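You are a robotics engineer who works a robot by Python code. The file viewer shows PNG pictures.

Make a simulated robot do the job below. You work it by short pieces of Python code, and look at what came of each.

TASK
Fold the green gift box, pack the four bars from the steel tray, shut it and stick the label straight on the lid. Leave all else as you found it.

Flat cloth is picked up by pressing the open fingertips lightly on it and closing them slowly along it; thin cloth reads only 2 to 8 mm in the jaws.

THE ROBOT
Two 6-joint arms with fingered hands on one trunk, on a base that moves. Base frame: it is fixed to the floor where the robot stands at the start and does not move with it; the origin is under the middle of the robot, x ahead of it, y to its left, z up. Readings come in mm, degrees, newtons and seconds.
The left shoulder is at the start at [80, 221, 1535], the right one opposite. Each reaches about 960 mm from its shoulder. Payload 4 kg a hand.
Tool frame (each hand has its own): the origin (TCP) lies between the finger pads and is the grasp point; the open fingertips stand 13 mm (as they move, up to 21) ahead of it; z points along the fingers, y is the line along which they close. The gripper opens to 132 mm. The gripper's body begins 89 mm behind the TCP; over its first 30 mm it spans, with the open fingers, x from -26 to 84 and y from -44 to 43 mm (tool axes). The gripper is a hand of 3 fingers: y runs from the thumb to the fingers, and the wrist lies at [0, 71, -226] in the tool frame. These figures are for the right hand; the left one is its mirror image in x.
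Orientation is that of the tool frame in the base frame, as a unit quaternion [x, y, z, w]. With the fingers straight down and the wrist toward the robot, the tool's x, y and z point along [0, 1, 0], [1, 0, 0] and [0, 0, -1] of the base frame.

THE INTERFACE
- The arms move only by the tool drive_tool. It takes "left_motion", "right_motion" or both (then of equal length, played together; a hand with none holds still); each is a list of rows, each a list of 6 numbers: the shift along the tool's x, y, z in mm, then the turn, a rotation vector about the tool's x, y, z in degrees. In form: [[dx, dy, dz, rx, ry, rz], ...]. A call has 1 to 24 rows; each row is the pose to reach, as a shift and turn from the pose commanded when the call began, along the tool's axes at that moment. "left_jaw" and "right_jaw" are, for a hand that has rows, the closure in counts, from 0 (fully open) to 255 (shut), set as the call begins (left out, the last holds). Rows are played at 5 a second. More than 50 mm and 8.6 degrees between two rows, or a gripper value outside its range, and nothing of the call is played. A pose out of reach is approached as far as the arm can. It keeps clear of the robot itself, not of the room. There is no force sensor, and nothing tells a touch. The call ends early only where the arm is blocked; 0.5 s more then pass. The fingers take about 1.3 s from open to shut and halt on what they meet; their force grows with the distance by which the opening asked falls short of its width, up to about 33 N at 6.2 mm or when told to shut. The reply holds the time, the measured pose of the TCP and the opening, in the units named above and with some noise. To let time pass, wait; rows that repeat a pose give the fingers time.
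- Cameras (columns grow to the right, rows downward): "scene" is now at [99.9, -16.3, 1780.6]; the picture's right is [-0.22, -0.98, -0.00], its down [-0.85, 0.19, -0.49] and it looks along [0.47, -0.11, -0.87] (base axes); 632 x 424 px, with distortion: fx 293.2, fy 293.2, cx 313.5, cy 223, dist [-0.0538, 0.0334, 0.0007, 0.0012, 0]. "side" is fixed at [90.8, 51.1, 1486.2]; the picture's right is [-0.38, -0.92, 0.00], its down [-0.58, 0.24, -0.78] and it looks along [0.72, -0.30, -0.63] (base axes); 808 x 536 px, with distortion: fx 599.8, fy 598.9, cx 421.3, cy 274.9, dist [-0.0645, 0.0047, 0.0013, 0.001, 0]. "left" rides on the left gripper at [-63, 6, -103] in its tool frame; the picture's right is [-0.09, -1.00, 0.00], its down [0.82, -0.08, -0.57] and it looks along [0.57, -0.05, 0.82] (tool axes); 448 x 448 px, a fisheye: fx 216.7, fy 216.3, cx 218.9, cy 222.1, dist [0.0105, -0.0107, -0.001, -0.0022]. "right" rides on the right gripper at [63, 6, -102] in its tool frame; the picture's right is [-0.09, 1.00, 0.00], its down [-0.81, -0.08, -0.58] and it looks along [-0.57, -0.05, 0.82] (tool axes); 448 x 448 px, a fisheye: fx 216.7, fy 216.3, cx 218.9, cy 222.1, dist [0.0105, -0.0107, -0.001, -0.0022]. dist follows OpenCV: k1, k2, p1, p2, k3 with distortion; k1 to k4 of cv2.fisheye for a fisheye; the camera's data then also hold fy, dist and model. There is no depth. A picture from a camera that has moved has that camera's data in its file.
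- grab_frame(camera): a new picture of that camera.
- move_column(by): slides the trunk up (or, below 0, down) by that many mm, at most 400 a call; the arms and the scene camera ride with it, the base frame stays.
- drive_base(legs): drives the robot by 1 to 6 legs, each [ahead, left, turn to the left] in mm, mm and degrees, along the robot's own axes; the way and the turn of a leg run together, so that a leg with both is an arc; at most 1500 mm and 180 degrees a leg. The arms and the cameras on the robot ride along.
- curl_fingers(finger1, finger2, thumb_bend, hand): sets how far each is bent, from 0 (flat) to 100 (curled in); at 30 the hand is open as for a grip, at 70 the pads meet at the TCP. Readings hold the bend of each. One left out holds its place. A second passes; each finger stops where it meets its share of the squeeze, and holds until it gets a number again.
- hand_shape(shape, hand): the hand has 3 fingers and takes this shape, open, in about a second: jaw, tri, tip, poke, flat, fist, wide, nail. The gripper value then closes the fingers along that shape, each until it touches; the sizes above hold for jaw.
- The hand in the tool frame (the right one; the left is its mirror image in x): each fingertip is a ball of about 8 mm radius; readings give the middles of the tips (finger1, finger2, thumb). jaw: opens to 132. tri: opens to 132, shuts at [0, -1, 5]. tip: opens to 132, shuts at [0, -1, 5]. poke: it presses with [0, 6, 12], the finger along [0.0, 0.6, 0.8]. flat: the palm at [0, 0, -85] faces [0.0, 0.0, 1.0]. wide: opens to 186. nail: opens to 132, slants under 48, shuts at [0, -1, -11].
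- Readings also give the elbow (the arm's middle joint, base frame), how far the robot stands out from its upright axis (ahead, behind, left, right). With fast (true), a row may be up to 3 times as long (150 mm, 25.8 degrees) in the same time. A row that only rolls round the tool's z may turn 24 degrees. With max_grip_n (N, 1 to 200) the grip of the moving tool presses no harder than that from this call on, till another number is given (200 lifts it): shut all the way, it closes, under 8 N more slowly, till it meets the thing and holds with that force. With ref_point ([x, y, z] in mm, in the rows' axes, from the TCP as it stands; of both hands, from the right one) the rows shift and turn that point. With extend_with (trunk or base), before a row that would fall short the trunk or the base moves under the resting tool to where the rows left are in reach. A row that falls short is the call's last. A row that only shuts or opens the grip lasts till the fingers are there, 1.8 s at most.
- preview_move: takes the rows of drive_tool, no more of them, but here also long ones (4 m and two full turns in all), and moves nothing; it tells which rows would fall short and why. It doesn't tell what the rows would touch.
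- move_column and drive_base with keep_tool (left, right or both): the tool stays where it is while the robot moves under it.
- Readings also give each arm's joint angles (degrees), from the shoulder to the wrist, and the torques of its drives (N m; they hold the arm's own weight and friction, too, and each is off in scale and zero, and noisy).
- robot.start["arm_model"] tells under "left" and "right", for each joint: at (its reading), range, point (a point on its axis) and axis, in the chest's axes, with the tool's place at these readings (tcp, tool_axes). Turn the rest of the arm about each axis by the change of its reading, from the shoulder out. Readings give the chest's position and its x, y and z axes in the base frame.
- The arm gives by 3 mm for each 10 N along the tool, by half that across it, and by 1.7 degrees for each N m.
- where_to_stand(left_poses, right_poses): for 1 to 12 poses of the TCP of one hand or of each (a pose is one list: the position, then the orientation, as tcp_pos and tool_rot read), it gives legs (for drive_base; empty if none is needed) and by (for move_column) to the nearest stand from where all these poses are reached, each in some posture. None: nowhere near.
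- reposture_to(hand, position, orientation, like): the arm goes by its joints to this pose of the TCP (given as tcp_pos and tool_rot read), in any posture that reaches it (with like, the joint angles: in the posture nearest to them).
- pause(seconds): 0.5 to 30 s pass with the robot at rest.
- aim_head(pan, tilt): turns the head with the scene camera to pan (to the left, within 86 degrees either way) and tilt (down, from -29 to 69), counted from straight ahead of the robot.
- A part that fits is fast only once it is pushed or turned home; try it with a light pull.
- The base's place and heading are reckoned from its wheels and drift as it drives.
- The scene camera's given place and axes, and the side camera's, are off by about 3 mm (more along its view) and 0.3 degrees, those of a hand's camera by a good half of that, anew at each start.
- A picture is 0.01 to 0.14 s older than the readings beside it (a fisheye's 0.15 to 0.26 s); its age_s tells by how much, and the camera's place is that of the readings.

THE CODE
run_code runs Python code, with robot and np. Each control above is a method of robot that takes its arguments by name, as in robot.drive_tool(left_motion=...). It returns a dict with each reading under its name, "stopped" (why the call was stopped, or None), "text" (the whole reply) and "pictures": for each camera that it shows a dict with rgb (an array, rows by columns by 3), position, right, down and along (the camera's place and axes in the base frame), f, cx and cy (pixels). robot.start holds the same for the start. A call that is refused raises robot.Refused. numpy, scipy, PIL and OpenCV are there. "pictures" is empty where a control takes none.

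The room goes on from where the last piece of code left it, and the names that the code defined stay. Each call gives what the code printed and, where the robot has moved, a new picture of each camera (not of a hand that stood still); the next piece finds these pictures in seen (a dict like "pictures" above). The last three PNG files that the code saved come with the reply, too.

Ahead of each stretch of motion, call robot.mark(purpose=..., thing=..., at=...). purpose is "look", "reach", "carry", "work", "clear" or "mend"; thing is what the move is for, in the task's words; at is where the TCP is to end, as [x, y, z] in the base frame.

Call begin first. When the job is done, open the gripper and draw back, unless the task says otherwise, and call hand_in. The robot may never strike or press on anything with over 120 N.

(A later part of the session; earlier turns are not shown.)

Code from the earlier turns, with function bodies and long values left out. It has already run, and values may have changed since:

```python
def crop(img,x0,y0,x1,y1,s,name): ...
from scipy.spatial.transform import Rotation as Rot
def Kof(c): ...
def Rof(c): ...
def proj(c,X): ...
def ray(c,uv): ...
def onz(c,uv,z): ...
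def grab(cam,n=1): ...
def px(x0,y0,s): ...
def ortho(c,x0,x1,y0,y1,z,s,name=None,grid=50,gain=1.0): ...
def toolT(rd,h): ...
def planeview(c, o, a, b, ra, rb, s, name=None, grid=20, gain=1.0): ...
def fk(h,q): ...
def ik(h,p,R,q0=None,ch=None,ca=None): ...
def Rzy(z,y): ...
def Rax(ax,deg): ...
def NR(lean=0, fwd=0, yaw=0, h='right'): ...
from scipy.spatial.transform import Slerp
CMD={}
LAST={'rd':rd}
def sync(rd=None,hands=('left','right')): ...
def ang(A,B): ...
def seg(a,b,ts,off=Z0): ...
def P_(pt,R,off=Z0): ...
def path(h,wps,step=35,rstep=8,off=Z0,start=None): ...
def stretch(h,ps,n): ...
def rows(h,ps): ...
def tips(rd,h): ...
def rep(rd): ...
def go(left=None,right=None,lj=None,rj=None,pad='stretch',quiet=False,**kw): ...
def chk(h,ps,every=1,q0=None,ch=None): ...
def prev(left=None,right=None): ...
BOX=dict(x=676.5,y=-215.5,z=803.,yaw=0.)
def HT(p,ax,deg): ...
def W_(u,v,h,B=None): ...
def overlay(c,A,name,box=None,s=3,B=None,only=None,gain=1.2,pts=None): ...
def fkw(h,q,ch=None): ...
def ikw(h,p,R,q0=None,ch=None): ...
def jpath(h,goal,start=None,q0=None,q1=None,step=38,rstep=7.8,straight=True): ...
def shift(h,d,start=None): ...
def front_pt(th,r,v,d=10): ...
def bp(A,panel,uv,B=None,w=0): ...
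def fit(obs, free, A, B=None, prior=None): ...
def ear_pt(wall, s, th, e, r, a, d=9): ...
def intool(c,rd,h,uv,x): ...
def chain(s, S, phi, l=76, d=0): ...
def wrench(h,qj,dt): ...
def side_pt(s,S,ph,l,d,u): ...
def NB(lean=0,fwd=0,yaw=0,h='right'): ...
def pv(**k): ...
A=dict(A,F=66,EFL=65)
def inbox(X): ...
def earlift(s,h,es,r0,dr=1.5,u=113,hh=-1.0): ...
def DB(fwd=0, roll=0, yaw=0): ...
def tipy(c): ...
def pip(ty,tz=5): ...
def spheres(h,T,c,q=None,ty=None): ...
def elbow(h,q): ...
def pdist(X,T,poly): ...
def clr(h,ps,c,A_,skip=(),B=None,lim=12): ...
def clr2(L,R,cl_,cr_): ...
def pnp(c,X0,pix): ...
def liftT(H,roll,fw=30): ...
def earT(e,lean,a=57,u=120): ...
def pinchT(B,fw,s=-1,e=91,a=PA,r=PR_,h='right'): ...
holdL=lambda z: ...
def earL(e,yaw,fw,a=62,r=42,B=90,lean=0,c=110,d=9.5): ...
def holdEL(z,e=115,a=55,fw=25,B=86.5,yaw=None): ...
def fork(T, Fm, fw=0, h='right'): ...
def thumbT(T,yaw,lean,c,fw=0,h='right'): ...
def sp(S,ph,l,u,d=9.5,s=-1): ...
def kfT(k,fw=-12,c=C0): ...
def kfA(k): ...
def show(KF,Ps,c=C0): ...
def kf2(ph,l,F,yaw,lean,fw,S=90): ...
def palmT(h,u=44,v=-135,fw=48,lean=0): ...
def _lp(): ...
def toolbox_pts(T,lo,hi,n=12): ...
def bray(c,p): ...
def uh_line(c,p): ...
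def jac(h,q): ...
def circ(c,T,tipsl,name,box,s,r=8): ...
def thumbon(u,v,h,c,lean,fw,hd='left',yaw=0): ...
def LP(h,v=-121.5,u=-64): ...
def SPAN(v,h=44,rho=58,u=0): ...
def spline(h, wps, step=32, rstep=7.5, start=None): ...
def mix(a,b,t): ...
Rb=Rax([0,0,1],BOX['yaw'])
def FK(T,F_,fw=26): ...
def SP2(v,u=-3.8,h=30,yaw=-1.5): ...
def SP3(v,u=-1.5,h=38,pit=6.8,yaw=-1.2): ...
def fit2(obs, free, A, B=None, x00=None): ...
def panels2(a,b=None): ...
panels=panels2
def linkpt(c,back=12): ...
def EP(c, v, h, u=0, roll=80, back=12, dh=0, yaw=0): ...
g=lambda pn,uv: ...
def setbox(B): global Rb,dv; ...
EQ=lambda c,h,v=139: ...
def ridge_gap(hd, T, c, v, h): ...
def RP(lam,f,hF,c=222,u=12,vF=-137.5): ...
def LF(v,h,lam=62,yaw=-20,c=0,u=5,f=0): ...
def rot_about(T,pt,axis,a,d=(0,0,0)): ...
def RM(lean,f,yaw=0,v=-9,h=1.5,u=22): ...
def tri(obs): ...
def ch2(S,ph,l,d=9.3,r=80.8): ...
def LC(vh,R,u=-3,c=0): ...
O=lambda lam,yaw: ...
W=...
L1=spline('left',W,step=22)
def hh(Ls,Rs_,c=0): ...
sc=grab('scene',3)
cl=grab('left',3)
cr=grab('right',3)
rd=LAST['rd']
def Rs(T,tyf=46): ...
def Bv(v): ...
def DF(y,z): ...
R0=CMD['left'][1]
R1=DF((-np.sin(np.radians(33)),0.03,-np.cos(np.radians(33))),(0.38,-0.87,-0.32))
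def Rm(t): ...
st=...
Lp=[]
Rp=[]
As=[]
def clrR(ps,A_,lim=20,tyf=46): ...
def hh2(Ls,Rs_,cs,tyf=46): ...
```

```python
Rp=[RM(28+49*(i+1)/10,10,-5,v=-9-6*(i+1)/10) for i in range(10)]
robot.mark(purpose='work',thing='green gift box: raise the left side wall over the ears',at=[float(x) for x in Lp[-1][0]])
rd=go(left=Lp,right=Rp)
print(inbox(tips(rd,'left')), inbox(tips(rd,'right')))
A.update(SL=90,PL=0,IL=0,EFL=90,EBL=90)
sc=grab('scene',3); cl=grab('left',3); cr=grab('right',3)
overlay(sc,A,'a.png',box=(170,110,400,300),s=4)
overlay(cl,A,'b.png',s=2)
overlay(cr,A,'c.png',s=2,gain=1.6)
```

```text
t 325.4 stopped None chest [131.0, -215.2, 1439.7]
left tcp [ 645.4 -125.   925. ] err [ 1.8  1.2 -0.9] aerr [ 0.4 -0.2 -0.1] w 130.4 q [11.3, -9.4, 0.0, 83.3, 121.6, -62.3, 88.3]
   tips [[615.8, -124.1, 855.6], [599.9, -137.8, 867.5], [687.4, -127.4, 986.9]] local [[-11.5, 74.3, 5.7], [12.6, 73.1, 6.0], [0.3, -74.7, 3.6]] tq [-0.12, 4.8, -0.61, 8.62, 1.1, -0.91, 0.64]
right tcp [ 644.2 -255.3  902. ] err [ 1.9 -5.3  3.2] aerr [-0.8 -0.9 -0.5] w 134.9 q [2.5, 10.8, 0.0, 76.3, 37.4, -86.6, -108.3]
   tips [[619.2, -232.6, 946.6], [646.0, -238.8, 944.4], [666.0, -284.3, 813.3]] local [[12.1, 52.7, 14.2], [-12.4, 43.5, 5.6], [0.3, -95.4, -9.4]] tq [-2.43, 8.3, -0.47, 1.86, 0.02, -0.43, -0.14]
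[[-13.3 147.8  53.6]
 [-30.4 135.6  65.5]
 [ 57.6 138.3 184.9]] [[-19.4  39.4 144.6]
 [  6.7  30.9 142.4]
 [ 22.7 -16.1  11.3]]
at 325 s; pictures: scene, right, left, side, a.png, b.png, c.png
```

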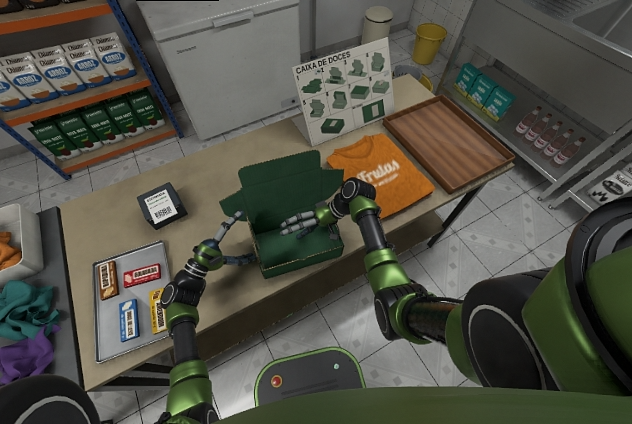

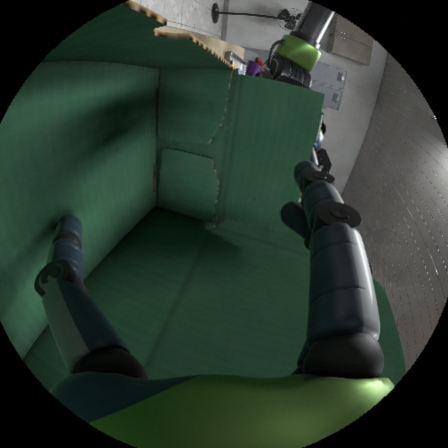

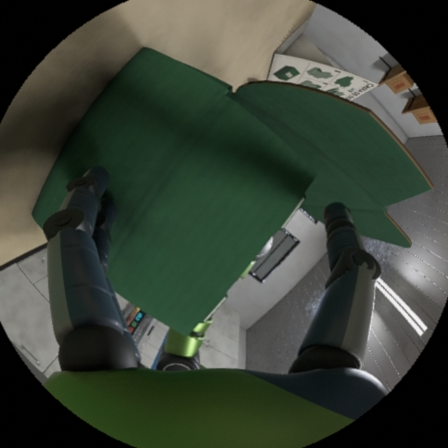

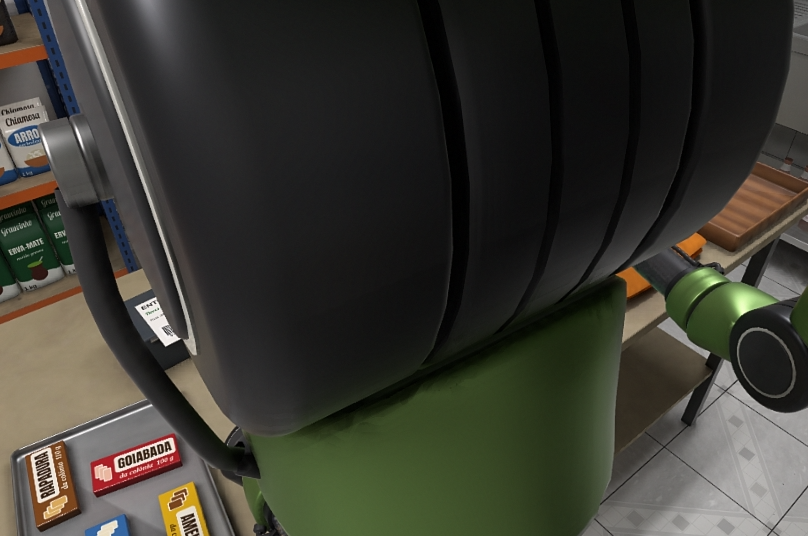

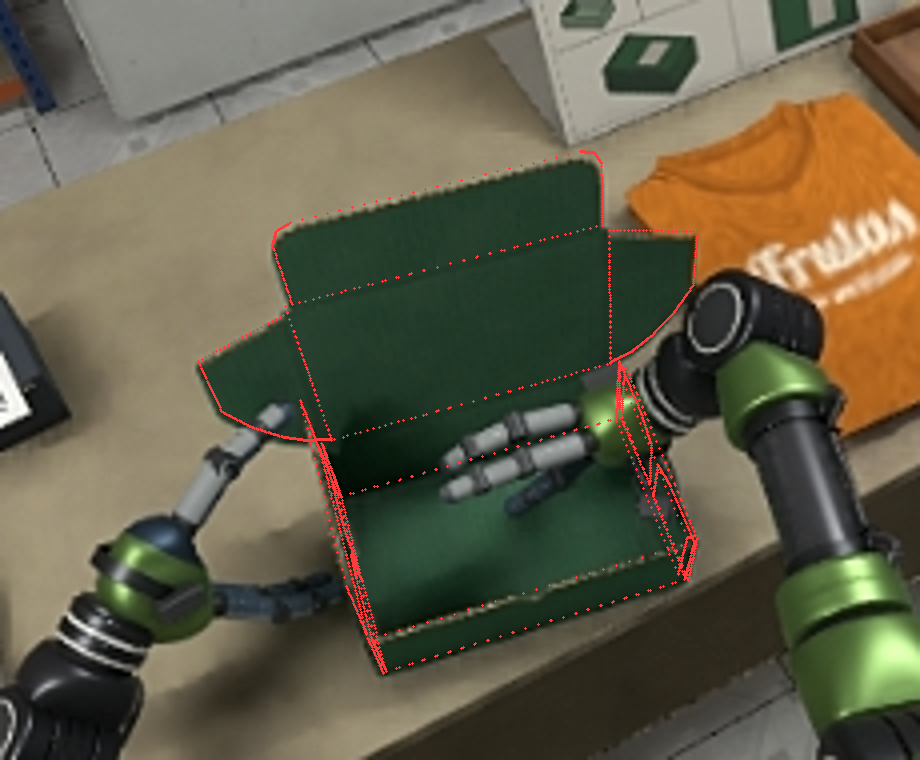

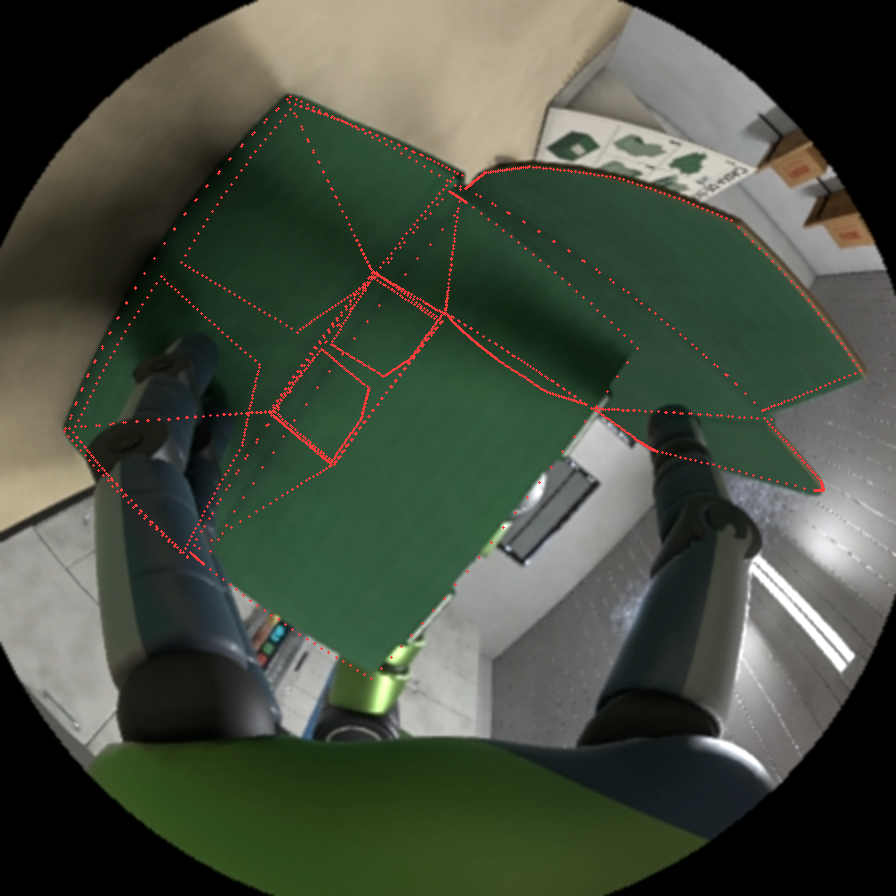

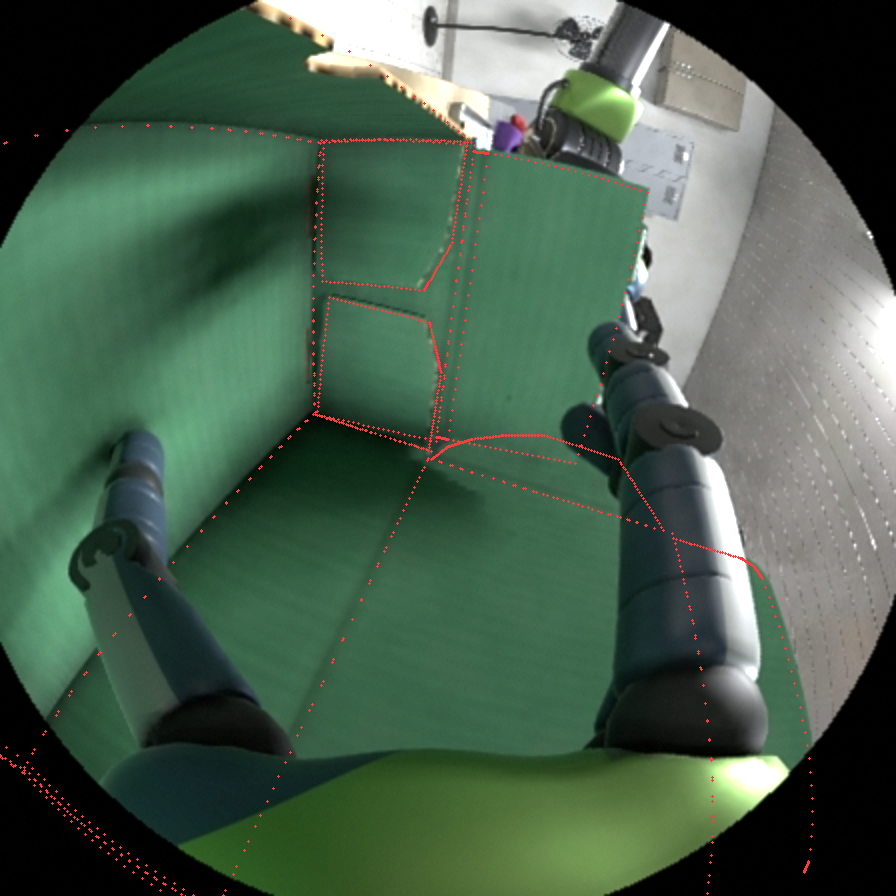

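```python
def Tin(ph,l,S=90,d=9.3): return ch2(S,ph,l,d)
def Lfork(ph,l,uT,du_,fw,vF,c,S=90,err=(2,1.2,0)):
    D=2*tipy(c)+1; v,h=Tin(ph,l,S); T=np.array([uT,v,h]); vm=vF+4
    for it in range(8):
        dh=np.sqrt(max(D*D-(vm-v)**2-du_**2,0.))
        y=np.array([-du_,vm-v,-dh]); y/=np.linalg.norm(y)
        z0=np.array([0,y[2],-y[1]]); z0/=np.linalg.norm(z0); x0=np.cross(y,z0)
        z=z0*np.cos(np.radians(fw))-x0*np.sin(np.radians(fw)); R=np.c_[np.cross(y,z),y,z]
        vm=vF+12*abs(R[1,0])
    Fm=T+y*D
    return P_(W_(*(T-np.array(err))),Rb@R,[0,-tipy(c)-1,4]),np.round(T),np.round(Fm),R
Rn=Rb.T@CMD['left'][1]; y=Rn[:,1]; z0=np.array([0,y[2],-y[1]]); z0/=np.linalg.norm(z0); x0=np.cross(y,z0); print('fw now',np.degrees(np.arctan2(-Rn[:,2]@x0,Rn[:,2]@z0)),y)
cA=100
keysA=[(0,55,29,52,27,136.5),(12,55,28,46,27,138),(24,55,27,40,27,141),(36,55,26,33,27,143),(48,56,25,26,28,145),(58,57,24,20,29,147),(66,58,23,15,30,148)]
LA=[];AA=[]
for ph,l,uT,d_,fw,vF in keysA:
    P,T,Fm,R=Lfork(ph,l,uT,d_,fw,vF,cA); LA.append(P); a=dict(A); a.update(PL=ph/2,IL=ph/2); AA.append(a)
    print(ph,T,Fm,np.round(inbox(P[0]+P[1]@[0,71,-226])),round(ang(P[1],(LA[-2] if len(LA)>1 else CMD['left'])[1]),1),np.round(np.linalg.norm(P[0]-(LA[-2] if len(LA)>1 else CMD['left'])[0])))
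clr('left',LA,cA,AA,lim=20); Rnow=toolT(LAST['rd'],'right'); hh2(LA,[Rnow]*len(LA),cA,50); ql=chk('left',LA)
cB=160
keysB=[(74,43,20,10,30,137.5),(88,43,19,7,31,137),(102,45,18,5,32,137),(115,47,17,3,33,137),(127,50,16,1,34,137),(137,54,15,0,35,137)]
LB=[];AB=[]
for ph,l,uT,d_,fw,vF in keysB:
    P,T,Fm,R=Lfork(ph,l,uT,d_,fw,vF,cB); LB.append(P); a=dict(A); a.update(PL=ph/2,IL=ph/2); AB.append(a)
    print(ph,T,Fm,np.round(inbox(P[0]+P[1]@[0,71,-226])),round(ang(P[1],(LB[-2] if len(LB)>1 else LA[-1])[1]),1),np.round(np.linalg.norm(P[0]-(LB[-2] if len(LB)>1 else LA[-1])[0])))
clr('left',LB,cB,AB,lim=20); hh2(LB,[Rnow]*len(LB),cB,50); chk('left',LB,q0=ql)
clrR([Rnow]*len(AA+AB),AA+AB,tyf=50)
```

```text
fw now 28.38122866304899 [-0.5  0.  -0.8]
0 [ 29. 137. 143.] [-23. 142.  61.] [[-125.  343.  111.]] 1.7 26.0
12 [ 28. 124. 144.] [-18. 144.  60.] [[-123.  336.  137.]] 10.5 6.0
24 [ 27. 112. 142.] [-13. 148.  61.] [[-120.  325.  163.]] 10.9 5.0
36 [ 26. 100. 138.] [ -7. 150.  60.] [[-115.  314.  182.]] 9.8 6.0
48 [ 25.  89. 132.] [ -1. 151.  61.] [[-113.  298.  201.]] 10.2 6.0
58 [ 24.  81. 125.] [  4. 152.  63.] [[-112.  283.  215.]] 8.7 5.0
66 [ 23.  74. 119.] [  8. 153.  63.] [[-111.  271.  223.]] 6.6 4.0
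left clear {'EFL': (0.4, 0, 'f10'), 'SL': (-2.1, 0, 'f10'), 'PL': (6.6, 0, 'f10'), 'IL': (-1.7, 0, 'th0'), 'EBL': (16.0, 6, 'f10')}
hands (30.2, 6, 'th2', 'f20')
left 7 rows; worst 0.0 qmin [ -2.9 -12.3   0.   79.9  75.2 -64.9  78.9] qmax [ 11.3  -9.6   0.  101.6 122.  -53.4  85.1] end [ -2.9 -12.1   0.  101.6  75.2 -53.4  78.9]
74 [ 20.  84. 107.] [ 10. 142.  76.] [[-111.  254.  241.]] 6.6 1.0
88 [19. 80. 97.] [ 12. 140.  71.] [[-112.  240.  242.]] 6.5 8.0
102 [18. 76. 85.] [ 13. 139.  67.] [[-113.  219.  247.]] 7.6 8.0
115 [17. 75. 73.] [ 14. 139.  57.] [[-115.  216.  236.]] 2.6 11.0
127 [16. 76. 61.] [ 15. 139.  43.] [[-116.  226.  215.]] 3.0 13.0
137 [15. 77. 50.] [ 15. 139.  28.] [[-119.  239.  192.]] 3.9 13.0
left clear {'EFL': (3.4, 1, 'f10'), 'EBL': (1.7, 5, 'f10'), 'SL': (-1.0, 1, 'f10'), 'PL': (3.6, 0, 'f10'), 'IL': (-0.2, 0, 'th0'), 'base': (12.9, 5, 'f10'), 'table': (14.4, 5, 'f10')}
hands (17.1, 2, 'th4', 'f20')
left 6 rows; worst 0.0 qmin [-13.  -11.9   0.   95.7  49.5 -52.1  66.8] qmax [ -6.  -10.9   0.  104.6  65.8 -48.4  87.5] end [ -9.2 -11.5   0.   95.7  65.8 -48.4  66.8]
right clear {'base': (-0.5, 12, 'th0'), 'SR': (16.6, 0, 'palm'), 'PR': (11.6, 0, 'palm'), 'IR': (11.6, 0, 'palm'), 'table': (2.5, 12, 'th0')}
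at 325 s; pictures: none, as the robot has not moved
```

```python
pA=path('left',[LA[0]],step=9)+spline('left',LA[1:],step=12,rstep=7,start=LA[0])
print(len(pA))
robot.mark(purpose='work',thing='green gift box: roll the left inner wall over the ears',at=[float(x) for x in pA[-1][0]])
rd=go(left=pA,lj=cA,max_grip_n=20)
print(inbox(tips(rd,'left')), inbox(tips(rd,'right')))
A.update(PL=33,IL=33)
sc=grab('scene',3); cl=grab('left',3); cr=grab('right',3)
overlay(sc,A,'a.png',box=(170,110,400,300),s=4)
overlay(cl,A,'b.png',s=2)
overlay(cr,A,'c.png',s=2,gain=1.6)
```

```text
11
t 328.2 stopped None chest [130.9, -215.4, 1439.8]
left tcp [ 645.6 -154.9  894.9] err [ 2.2  0.2 -1. ] aerr [-0.2 -0.1 -0.2] w 84.1 q [-2.7, -12.3, 0.0, 101.9, 75.6, -53.8, 78.4]
   tips [[647.9, -114.3, 866.7], [628.2, -124.7, 860.1], [660.4, -199.2, 922.8]] local [[-11.6, 47.7, 6.2], [11.6, 47.6, 4.8], [-0.6, -54.2, 4.5]] tq [0.6, 3.26, -0.73, 9.03, 0.55, -0.16, 0.22]
right tcp [ 644.  -255.1  901.8] err [ 1.7 -5.1  3. ] aerr [-0.7 -1.  -0.4] w 134.3 q [2.5, 10.9, 0.0, 76.1, 37.6, -86.5, -108.5]
   tips [[618.9, -232.6, 946.4], [645.7, -238.7, 944.3], [665.0, -282.1, 814.3]] local [[12.1, 52.7, 14.2], [-12.4, 43.5, 5.6], [0.7, -93.6, -8.0]] tq [-2.41, 8.09, -0.47, 2.32, -0.23, -0.45, -0.09]
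[[ 19.5 154.8  64.7]
 [ -1.1 146.2  58.1]
 [ 24.5  69.2 120.8]] [[-19.7  39.5 144.4]
 [  6.4  31.  142.3]
 [ 21.9 -13.9  12.3]]
at 328 s; pictures: scene, left, side, a.png, b.png, c.png
```

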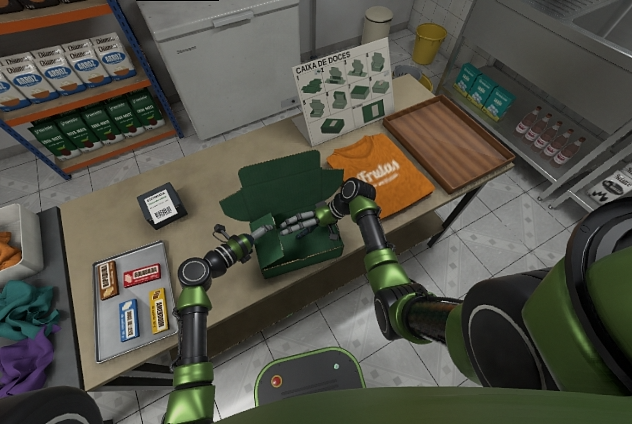

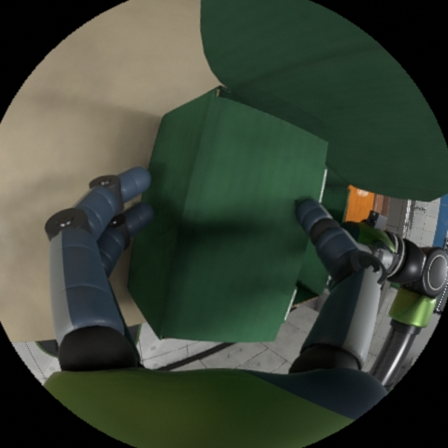

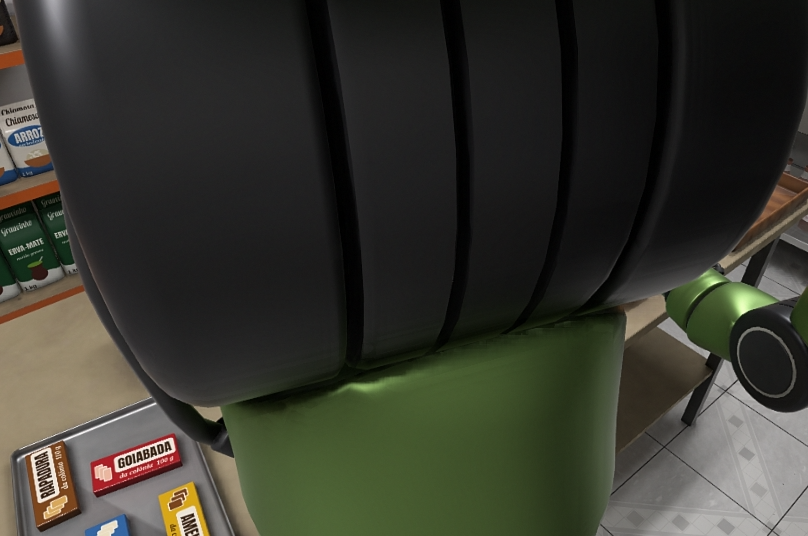

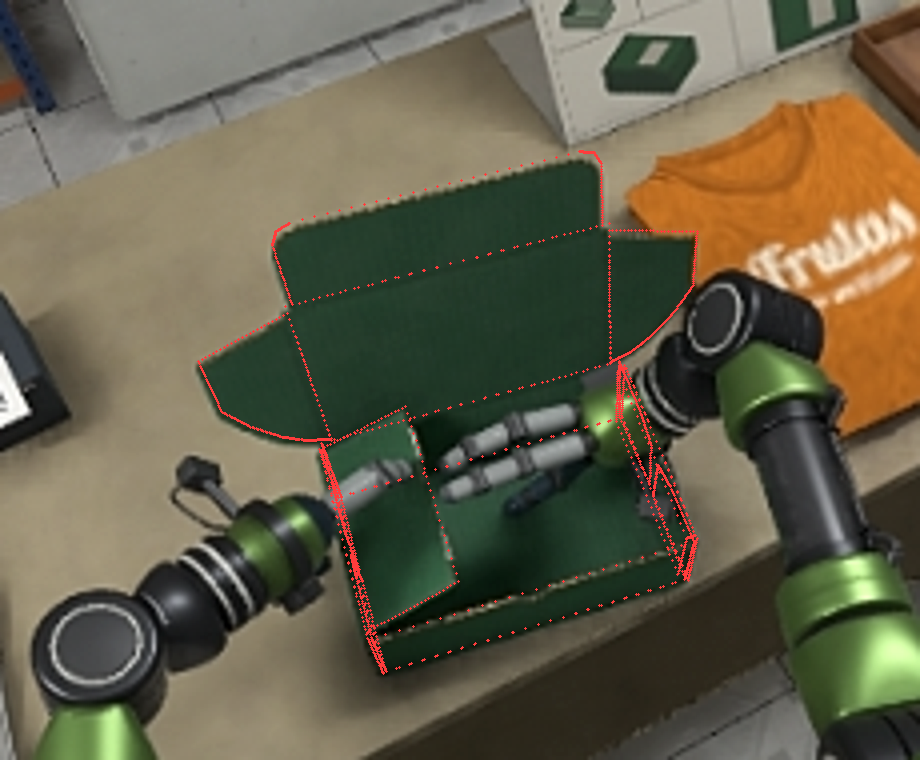

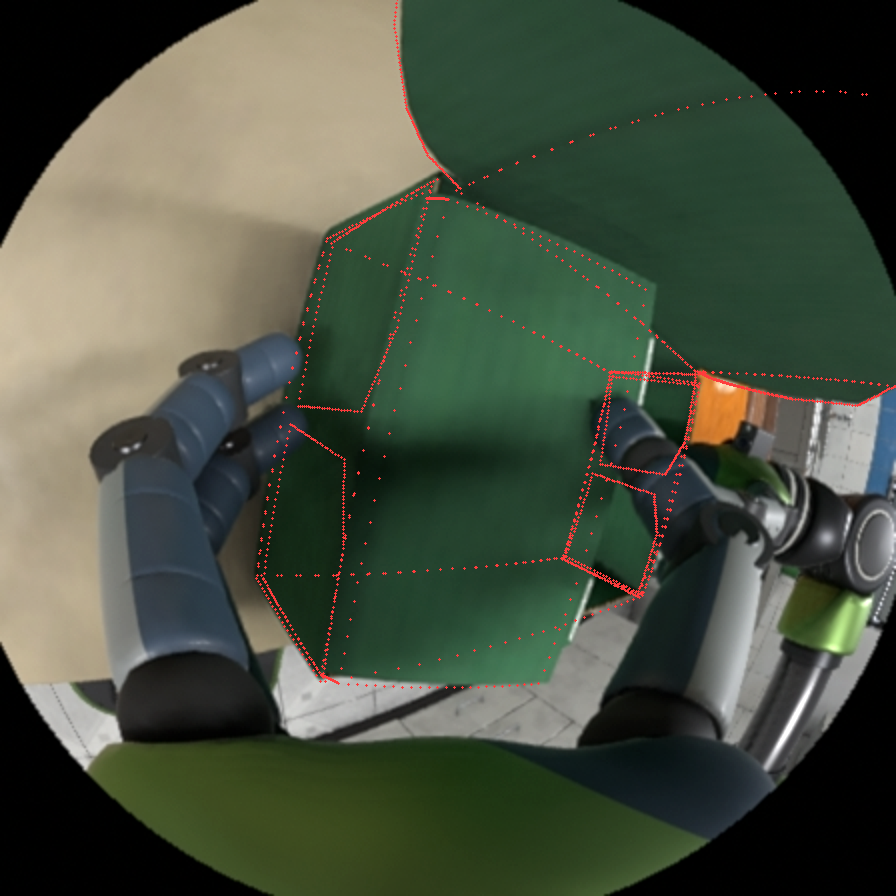

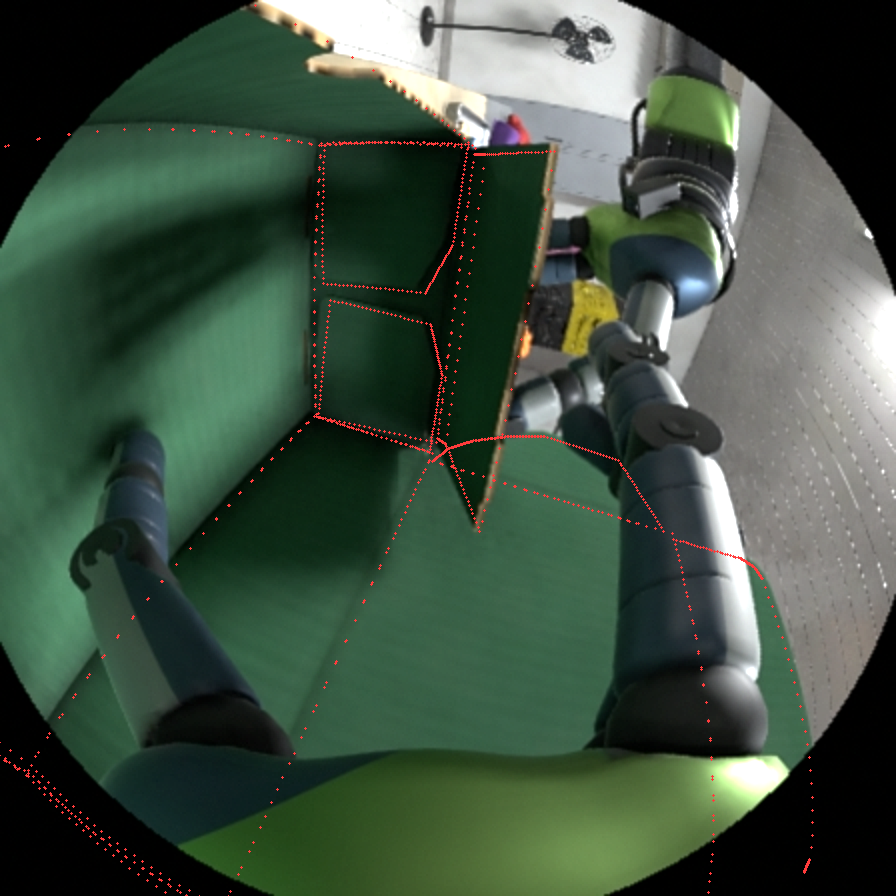

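```python
keysB=[(76,40,20,10,30,137.5),(90,40,19,7,31,137),(103,42,18,5,32,137),(115,45,17,3,34,137),(126,48,16,1,35,137),(137,50,15,0,36,137)]
LB=[];AB=[]
for ph,l,uT,d_,fw,vF in keysB:
    P,T,Fm,R=Lfork(ph,l,uT,d_,fw,vF,cB); LB.append(P); a=dict(A); a.update(PL=ph/2,IL=ph/2); AB.append(a)
    print(ph,T,Fm,np.round(inbox(P[0]+P[1]@[0,71,-226])),round(ang(P[1],(LB[-2] if len(LB)>1 else LA[-1])[1]),1),np.round(np.linalg.norm(P[0]-(LB[-2] if len(LB)>1 else LA[-1])[0])))
clr('left',LB,cB,AB,lim=20); hh2(LB,[Rnow]*len(LB),cB,50)
pB=path('left',[LB[0]],step=3,rstep=3)+spline('left',LB[1:],step=8,rstep=6,start=LB[0]); print(len(pB)); chk('left',pB)
robot.mark(purpose='work',thing='green gift box: roll the left inner wall down into the box',at=[float(x) for x in pB[-1][0]])
rd=go(left=pB,lj=cB,max_grip_n=20)
print(inbox(tips(rd,'left')), inbox(tips(rd,'right')))
A.update(PL=68,IL=68)
sc=grab('scene',3); cl=grab('left',3); cr=grab('right',3)
overlay(sc,A,'a.png',box=(170,110,400,300),s=4)
overlay(cl,A,'b.png',s=2)
overlay(cr,A,'c.png',s=2,gain=1.6)
```

```text
76 [ 20.  87. 105.] [ 10. 142.  71.] [[-111.  264.  229.]] 3.4 3.0
90 [19. 82. 95.] [ 12. 141.  65.] [[-112.  253.  228.]] 5.4 8.0
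103 [18. 79. 85.] [ 13. 140.  60.] [[-113.  239.  230.]] 6.0 8.0
115 [17. 77. 74.] [ 14. 140.  53.] [[-118.  229.  224.]] 4.6 9.0
126 [16. 77. 63.] [ 15. 139.  42.] [[-119.  234.  208.]] 2.1 11.0
137 [15. 80. 53.] [ 15. 140.  25.] [[-122.  252.  178.]] 6.0 14.0
left clear {'EFL': (2.8, 0, 'f10'), 'EBL': (1.6, 5, 'f10'), 'SL': (-1.0, 5, 'f10'), 'PL': (7.7, 0, 'f10'), 'IL': (-0.2, 0, 'th0'), 'base': (11.0, 5, 'f10'), 'table': (12.3, 5, 'f10')}
hands (22.7, 2, 'th4', 'f20')
8
left 8 rows; worst 0.0 qmin [-10.9 -12.1   0.   93.8  57.1 -53.1  60.2] qmax [ -3.5 -11.6   0.  102.5  74.4 -48.3  80.9] end [ -6.9 -11.9   0.   93.8  74.4 -49.3  60.2]
t 330.5 stopped None chest [129.5, -214.7, 1439.0]
left tcp [ 645.3 -158.9  846.5] err [2.3 0.2 2.5] aerr [ 0.5 -0.1 -0.3] w 44.1 q [-6.7, -12.0, 0.0, 94.5, 73.5, -49.7, 60.7]
   tips [[655.0, -131.7, 838.3], [637.0, -134.8, 823.4], [649.6, -188.6, 856.1]] local [[-11.6, 27.4, 4.3], [11.5, 32.0, 5.1], [0.6, -31.3, 4.0]] tq [-0.8, 3.37, -0.62, 6.22, 0.82, -0.57, 0.51]
right tcp [ 644.7 -254.1  901.9] err [ 2.4 -4.1  3.1] aerr [-0.5 -1.  -0.4] w 134.1 q [2.5, 11.0, 0.0, 75.9, 37.7, -86.4, -108.5]
   tips [[619.6, -231.7, 946.6], [646.4, -237.8, 944.4], [665.7, -280.9, 814.3]] local [[12.1, 52.7, 14.2], [-12.4, 43.5, 5.6], [0.7, -93.6, -8.0]] tq [-2.05, 8.97, -0.73, 2.4, -0.25, -0.42, -0.1]
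[[ 25.1 136.9  36.3]
 [  6.9 135.3  21.4]
 [ 14.7  80.6  54.1]] [[-18.9  40.3 144.6]
 [  7.2  31.9 142.4]
 [ 22.7 -12.7  12.3]]
at 330 s; pictures: scene, left, side, a.png, b.png, c.png
```

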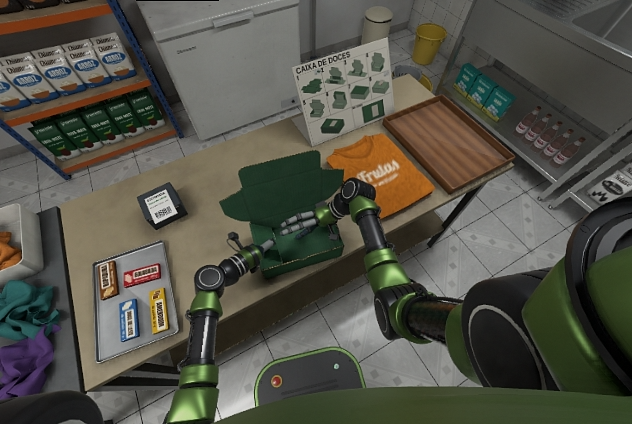

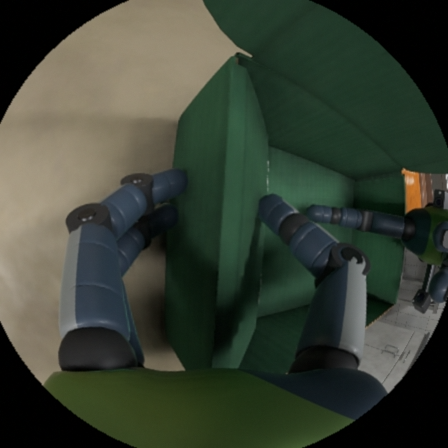

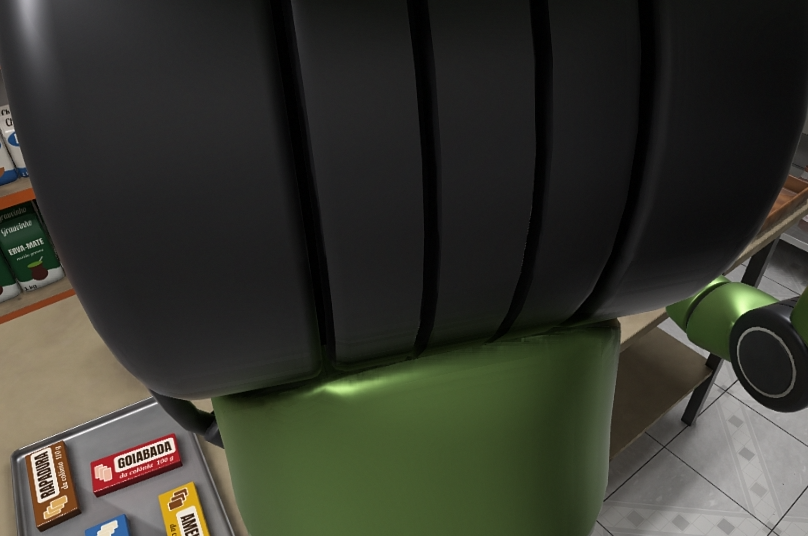

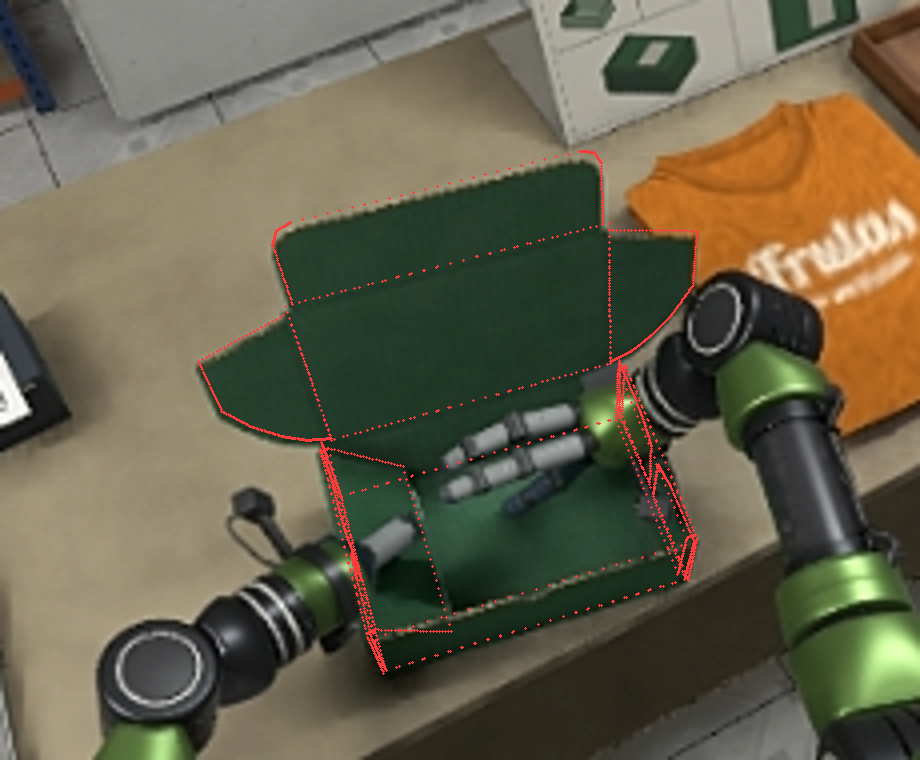

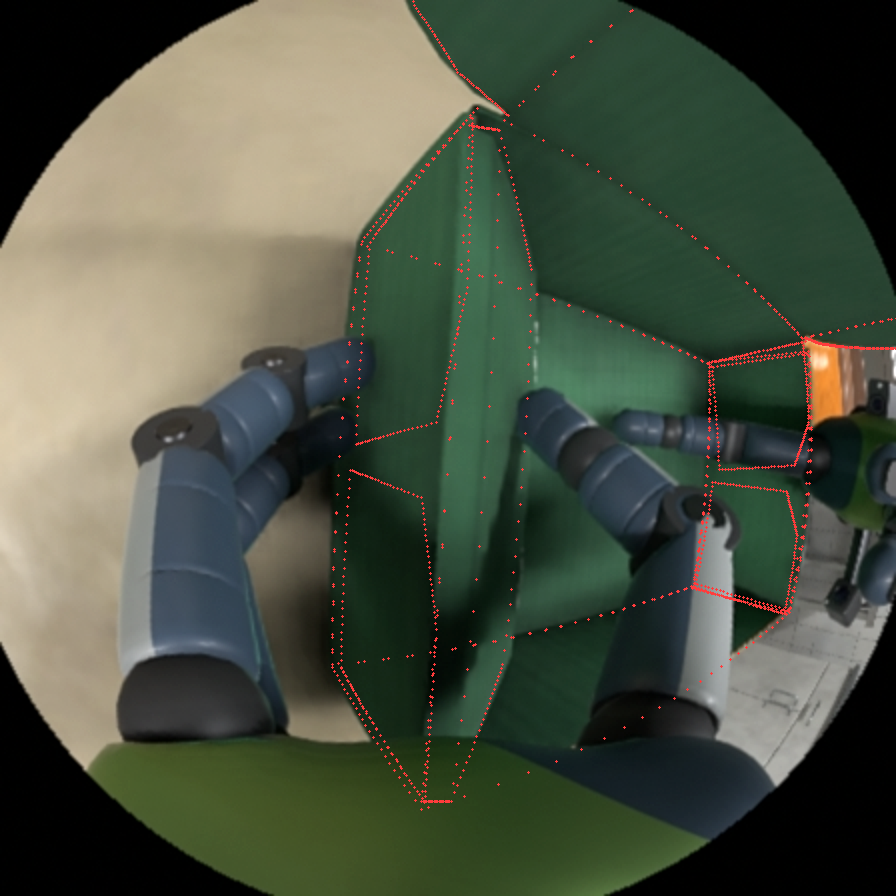

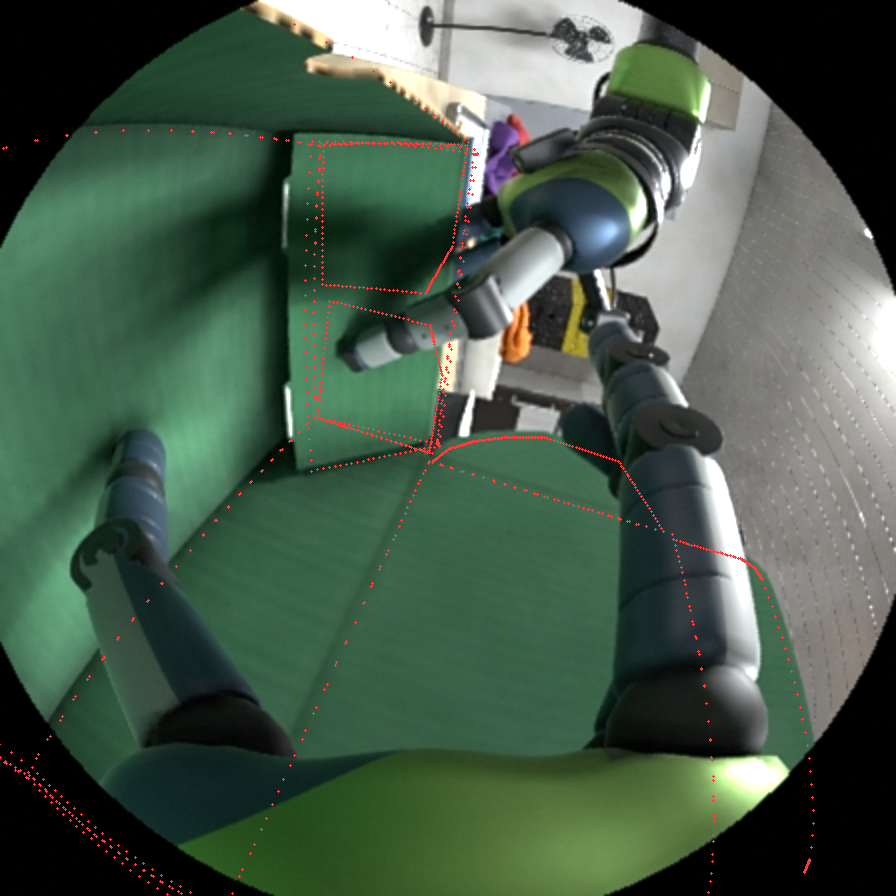

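```python
overlay(cr,None,'a.png',box=(120,50,260,250),s=5,gain=1.8)
overlay(cl,None,'b.png',box=(150,30,310,380),s=3,gain=1.8)
```

```text
at 330 s; pictures: a.png, b.png
```

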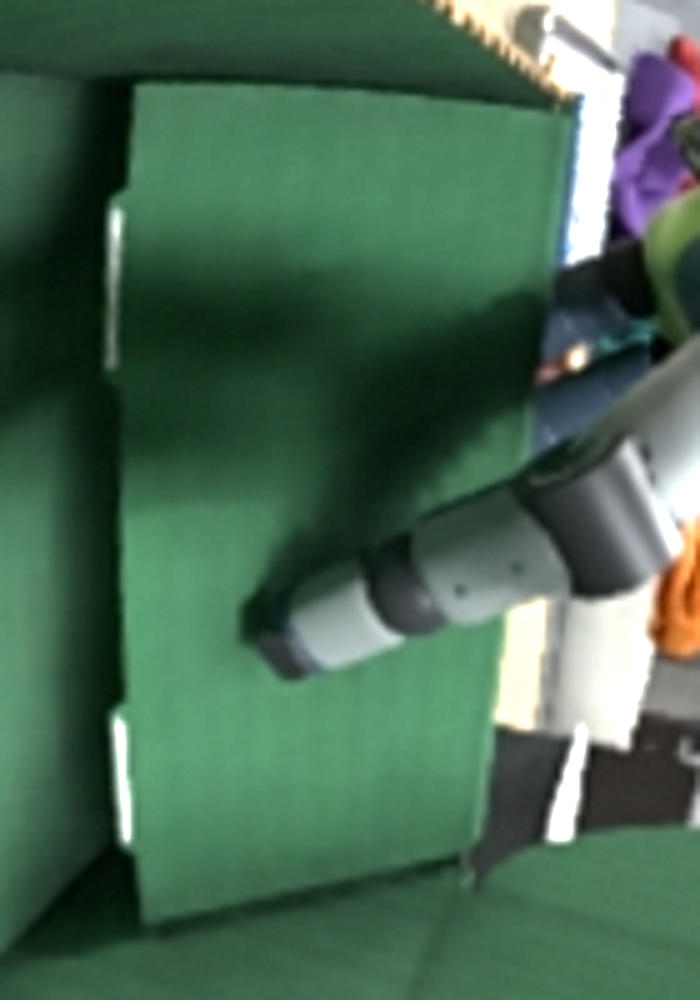

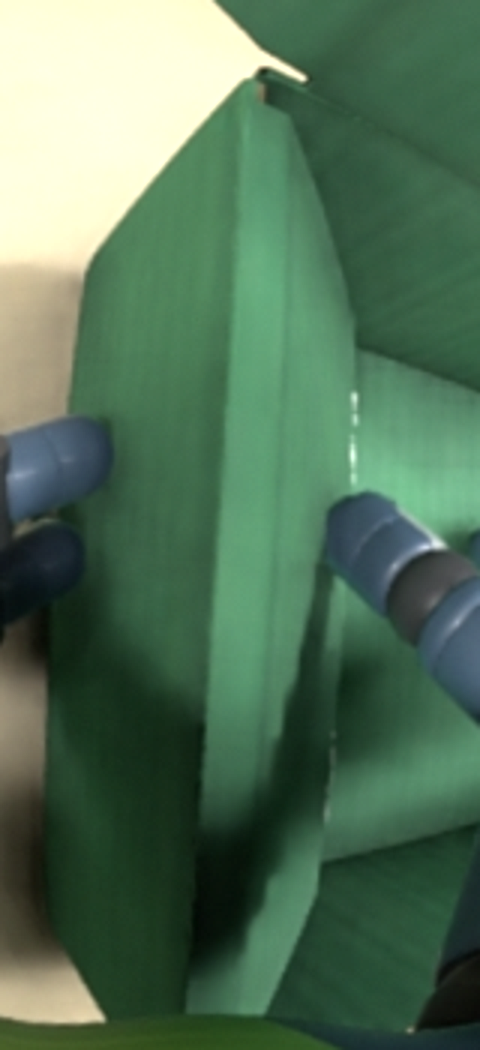

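```python
PP=panels(A,BOX)
for k in('SL','PL','IL','EFL','EBL'):
    T,poly=PP[k]; print(k,np.round((np.asarray(poly)-T[:3,3])@T[:3,:3],1)[:,:2].tolist(), np.round(inbox(np.asarray(poly)),1).tolist())
```

```text
SL [[-82.5, 127.5], [82.5, 127.5], [82.5, 207.5], [-82.5, 207.5]] [[-82.5, 127.5, 0.0], [82.5, 127.5, 0.0], [82.5, 127.5, 80.0], [-82.5, 127.5, 80.0]]
PL [[-79.5, 207.5], [79.5, 207.5], [79.5, 214.5], [-79.5, 214.5]] [[-79.5, 127.5, 80.0], [79.5, 127.5, 80.0], [79.5, 121.0, 82.6], [-79.5, 121.0, 82.6]]
IL [[-79.5, 214.5], [79.5, 214.5], [76.5, 290.5], [-76.5, 290.5]] [[-79.5, 121.0, 82.6], [79.5, 121.0, 82.6], [76.5, 68.2, 28.0], [-76.5, 68.2, 28.0]]
EFL [[-84.0, 125.0], [-85.0, 202.0], [-143.0, 202.0], [-155.0, 176.0], [-158.0, 125.0]] [[-81.1, 125.0, 3.0], [-4.2, 125.0, 6.7], [-6.2, 125.0, 64.6], [-32.6, 125.0, 75.7], [-83.7, 125.0, 77.0]]
EBL [[84.0, 125.0], [85.0, 202.0], [143.0, 202.0], [155.0, 176.0], [158.0, 125.0]] [[81.3, 125.0, 3.0], [4.7, 125.0, 11.4], [10.3, 125.0, 69.1], [37.3, 125.0, 78.5], [88.4, 125.0, 76.6]]
at 330 s; pictures: none, as the robot has not moved
```

```python
q=px(120,50,5); q2=px(150,30,3)
obs=[(cr,'IL',(-76.5,291.5),q(134,84)),(cr,'IL',(76.5,291.5),q(143,922)),(cr,'IL',(79.5,214.5),q(460,852)),
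     (cr,'IL',((-76.5,291.5),(76.5,291.5)),q(122,500)),(cl,'IL',((-76.5,291.5),(76.5,291.5)),q2(340,650)),(cl,'IL',(76.5,291.5),q2(355,320)),(cl,'IL',(-76.5,291.5),q2(318,885))]
a_,b_=fit2(obs,['PL','IL'],A); a_,b_=fit2(obs,['PL','IL','SL'],A)
overlay(cl,a_,'b.png',box=(150,30,310,380),s=3,gain=1.8,only=('SL','PL','IL'))
overlay(cr,a_,'a.png',box=(120,50,260,250),s=5,gain=1.8,only=('SL','PL','IL'))
```

```text
{'PL': 136.6, 'IL': -6.1} rms 1.83 max 3.8
{'PL': 157.1, 'IL': -29.8, 'SL': 93.1} rms 1.38 max 2.9
at 330 s; pictures: b.png, a.png
```

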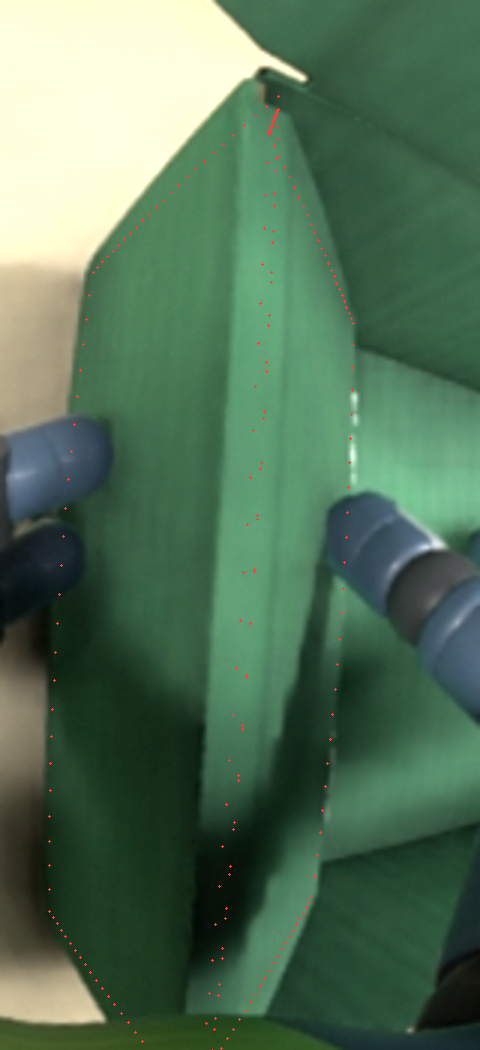

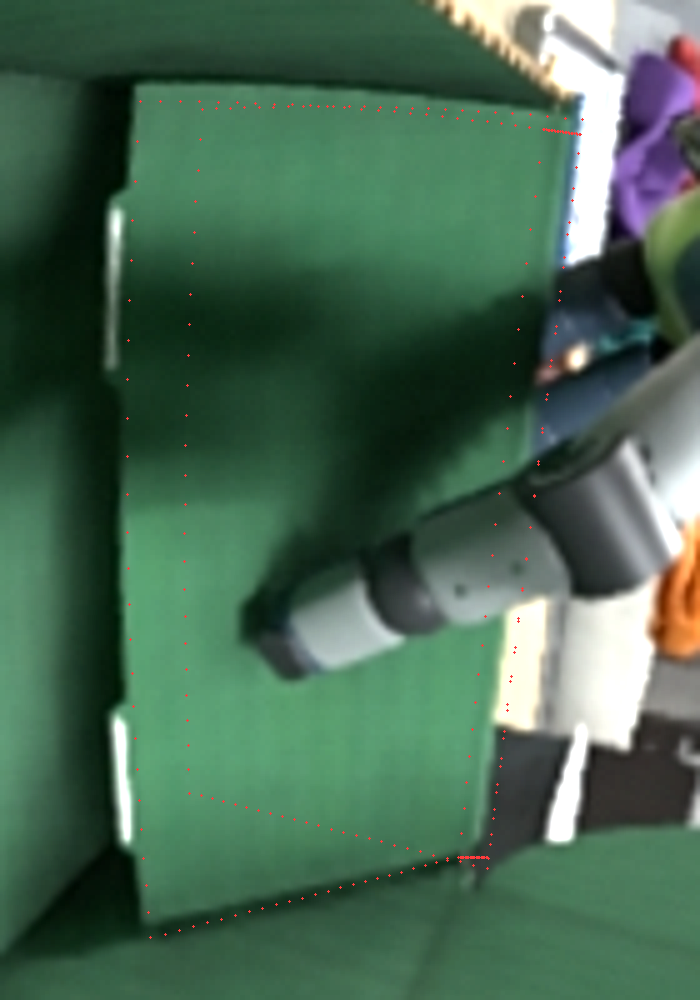

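```python
def LPn(lam,f,hF,c=232,u=12,vF=138.8): return P_(W_(u,vF,hF),NB(lam,f,0,'left'),[0,tipy(c),5])
A.update(PL=90,IL=90)
for P,c in((CMD['left'],160),(LPn(28,38,33),232),(LPn(32,40,36),232),(LPn(32,40,16),232)):
    print(np.round(inbox(P[0]+np.array([[-12,tipy(c),5],[12,tipy(c),5],[0,-tipy(c)-1,4],[0,71,-226],[0,-33,-88]])@P[1].T),1).tolist(), ridge_gap('left',P,c,124,82), ang(P[1],CMD['left'][1]))
    clr('left',[P],c,A,lim=15)
P=RP(32,40,36,c=232); c=232
print(np.round(inbox(P[0]+np.array([[-12,tipy(c),5],[12,tipy(c),5],[0,-tipy(c)-1,4],[0,71,-226]])@P[1].T),1).tolist(), ridge_gap('right',P,c,-124,82))
chk('left',[LPn(32,40,36),LPn(32,40,4)])
```

```text
[[23.3, 141.4, 31.1], [3.9, 135.5, 18.3], [13.0, 78.7, 53.2], [-122.2, 251.7, 178.2], [-41.1, 110.5, 120.5]] (np.float64(26.6), np.float64(6.8), -24, -39) 0.0
left clear {'base': (11.0, 0, 'f10'), 'EFL': (4.5, 0, 'f10'), 'EBL': (1.6, 0, 'f10'), 'SL': (-1.0, 0, 'f10'), 'IL': (6.0, 0, 'f10'), 'table': (12.3, 0, 'f10')}
[[21.5, 138.8, 40.4], [2.5, 138.8, 25.6], [3.1, 113.7, 44.4], [-97.1, 297.6, 172.6], [-52.1, 141.0, 115.1]] (np.float64(1.1), np.float64(4.8), -42, -34) 17.01160796936831
left clear {'EFL': (3.6, 0, 'th1'), 'EBL': (2.5, 0, 'th0'), 'SL': (2.3, 0, 'f10'), 'PL': (1.2, 0, 'th5'), 'IL': (-2.7, 0, 'th0')}
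[[21.2, 138.8, 43.7], [2.8, 138.8, 28.3], [1.6, 114.8, 48.4], [-94.5, 309.6, 162.9], [-54.7, 148.3, 115.5]] (np.float64(-0.2), np.float64(4.5), -39, -34) 19.93335258870844
left clear {'EFL': (1.6, 0, 'th1'), 'EBL': (2.4, 0, 'th0'), 'SL': (2.3, 0, 'f10'), 'PL': (-0.9, 0, 'th4'), 'IL': (-3.6, 0, 'th0')}
[[21.2, 138.8, 23.7], [2.8, 138.8, 8.3], [1.6, 114.8, 28.4], [-94.5, 309.6, 142.9], [-54.7, 148.3, 95.5]] (np.float64(-7.9), np.float64(5.3), 136, -41) 19.93335258870844
left clear {'base': (5.0, 0, 'f10'), 'EFL': (-11.1, 0, 'th5'), 'EBL': (1.6, 0, 'th0'), 'SL': (-8.6, 0, 'th5'), 'PL': (-9.2, 0, 'th5'), 'IL': (-10.4, 0, 'th5'), 'table': (2.3, 0, 'f10')}
[[2.8, -137.5, 28.3], [21.2, -137.5, 43.7], [1.6, -113.5, 48.4], [-94.5, -308.3, 162.9]] (np.float64(0.6), np.float64(4.6), 36, -35)
left 2 rows; worst 0.0 qmin [  4.5  -8.    0.   80.5  78.3 -75.5  35.8] qmax [  4.5  -6.4   0.   87.8  79.7 -74.4  41.5] end [  4.5  -6.4   0.   80.5  79.7 -74.4  35.8]
at 330 s; pictures: none, as the robot has not moved
```

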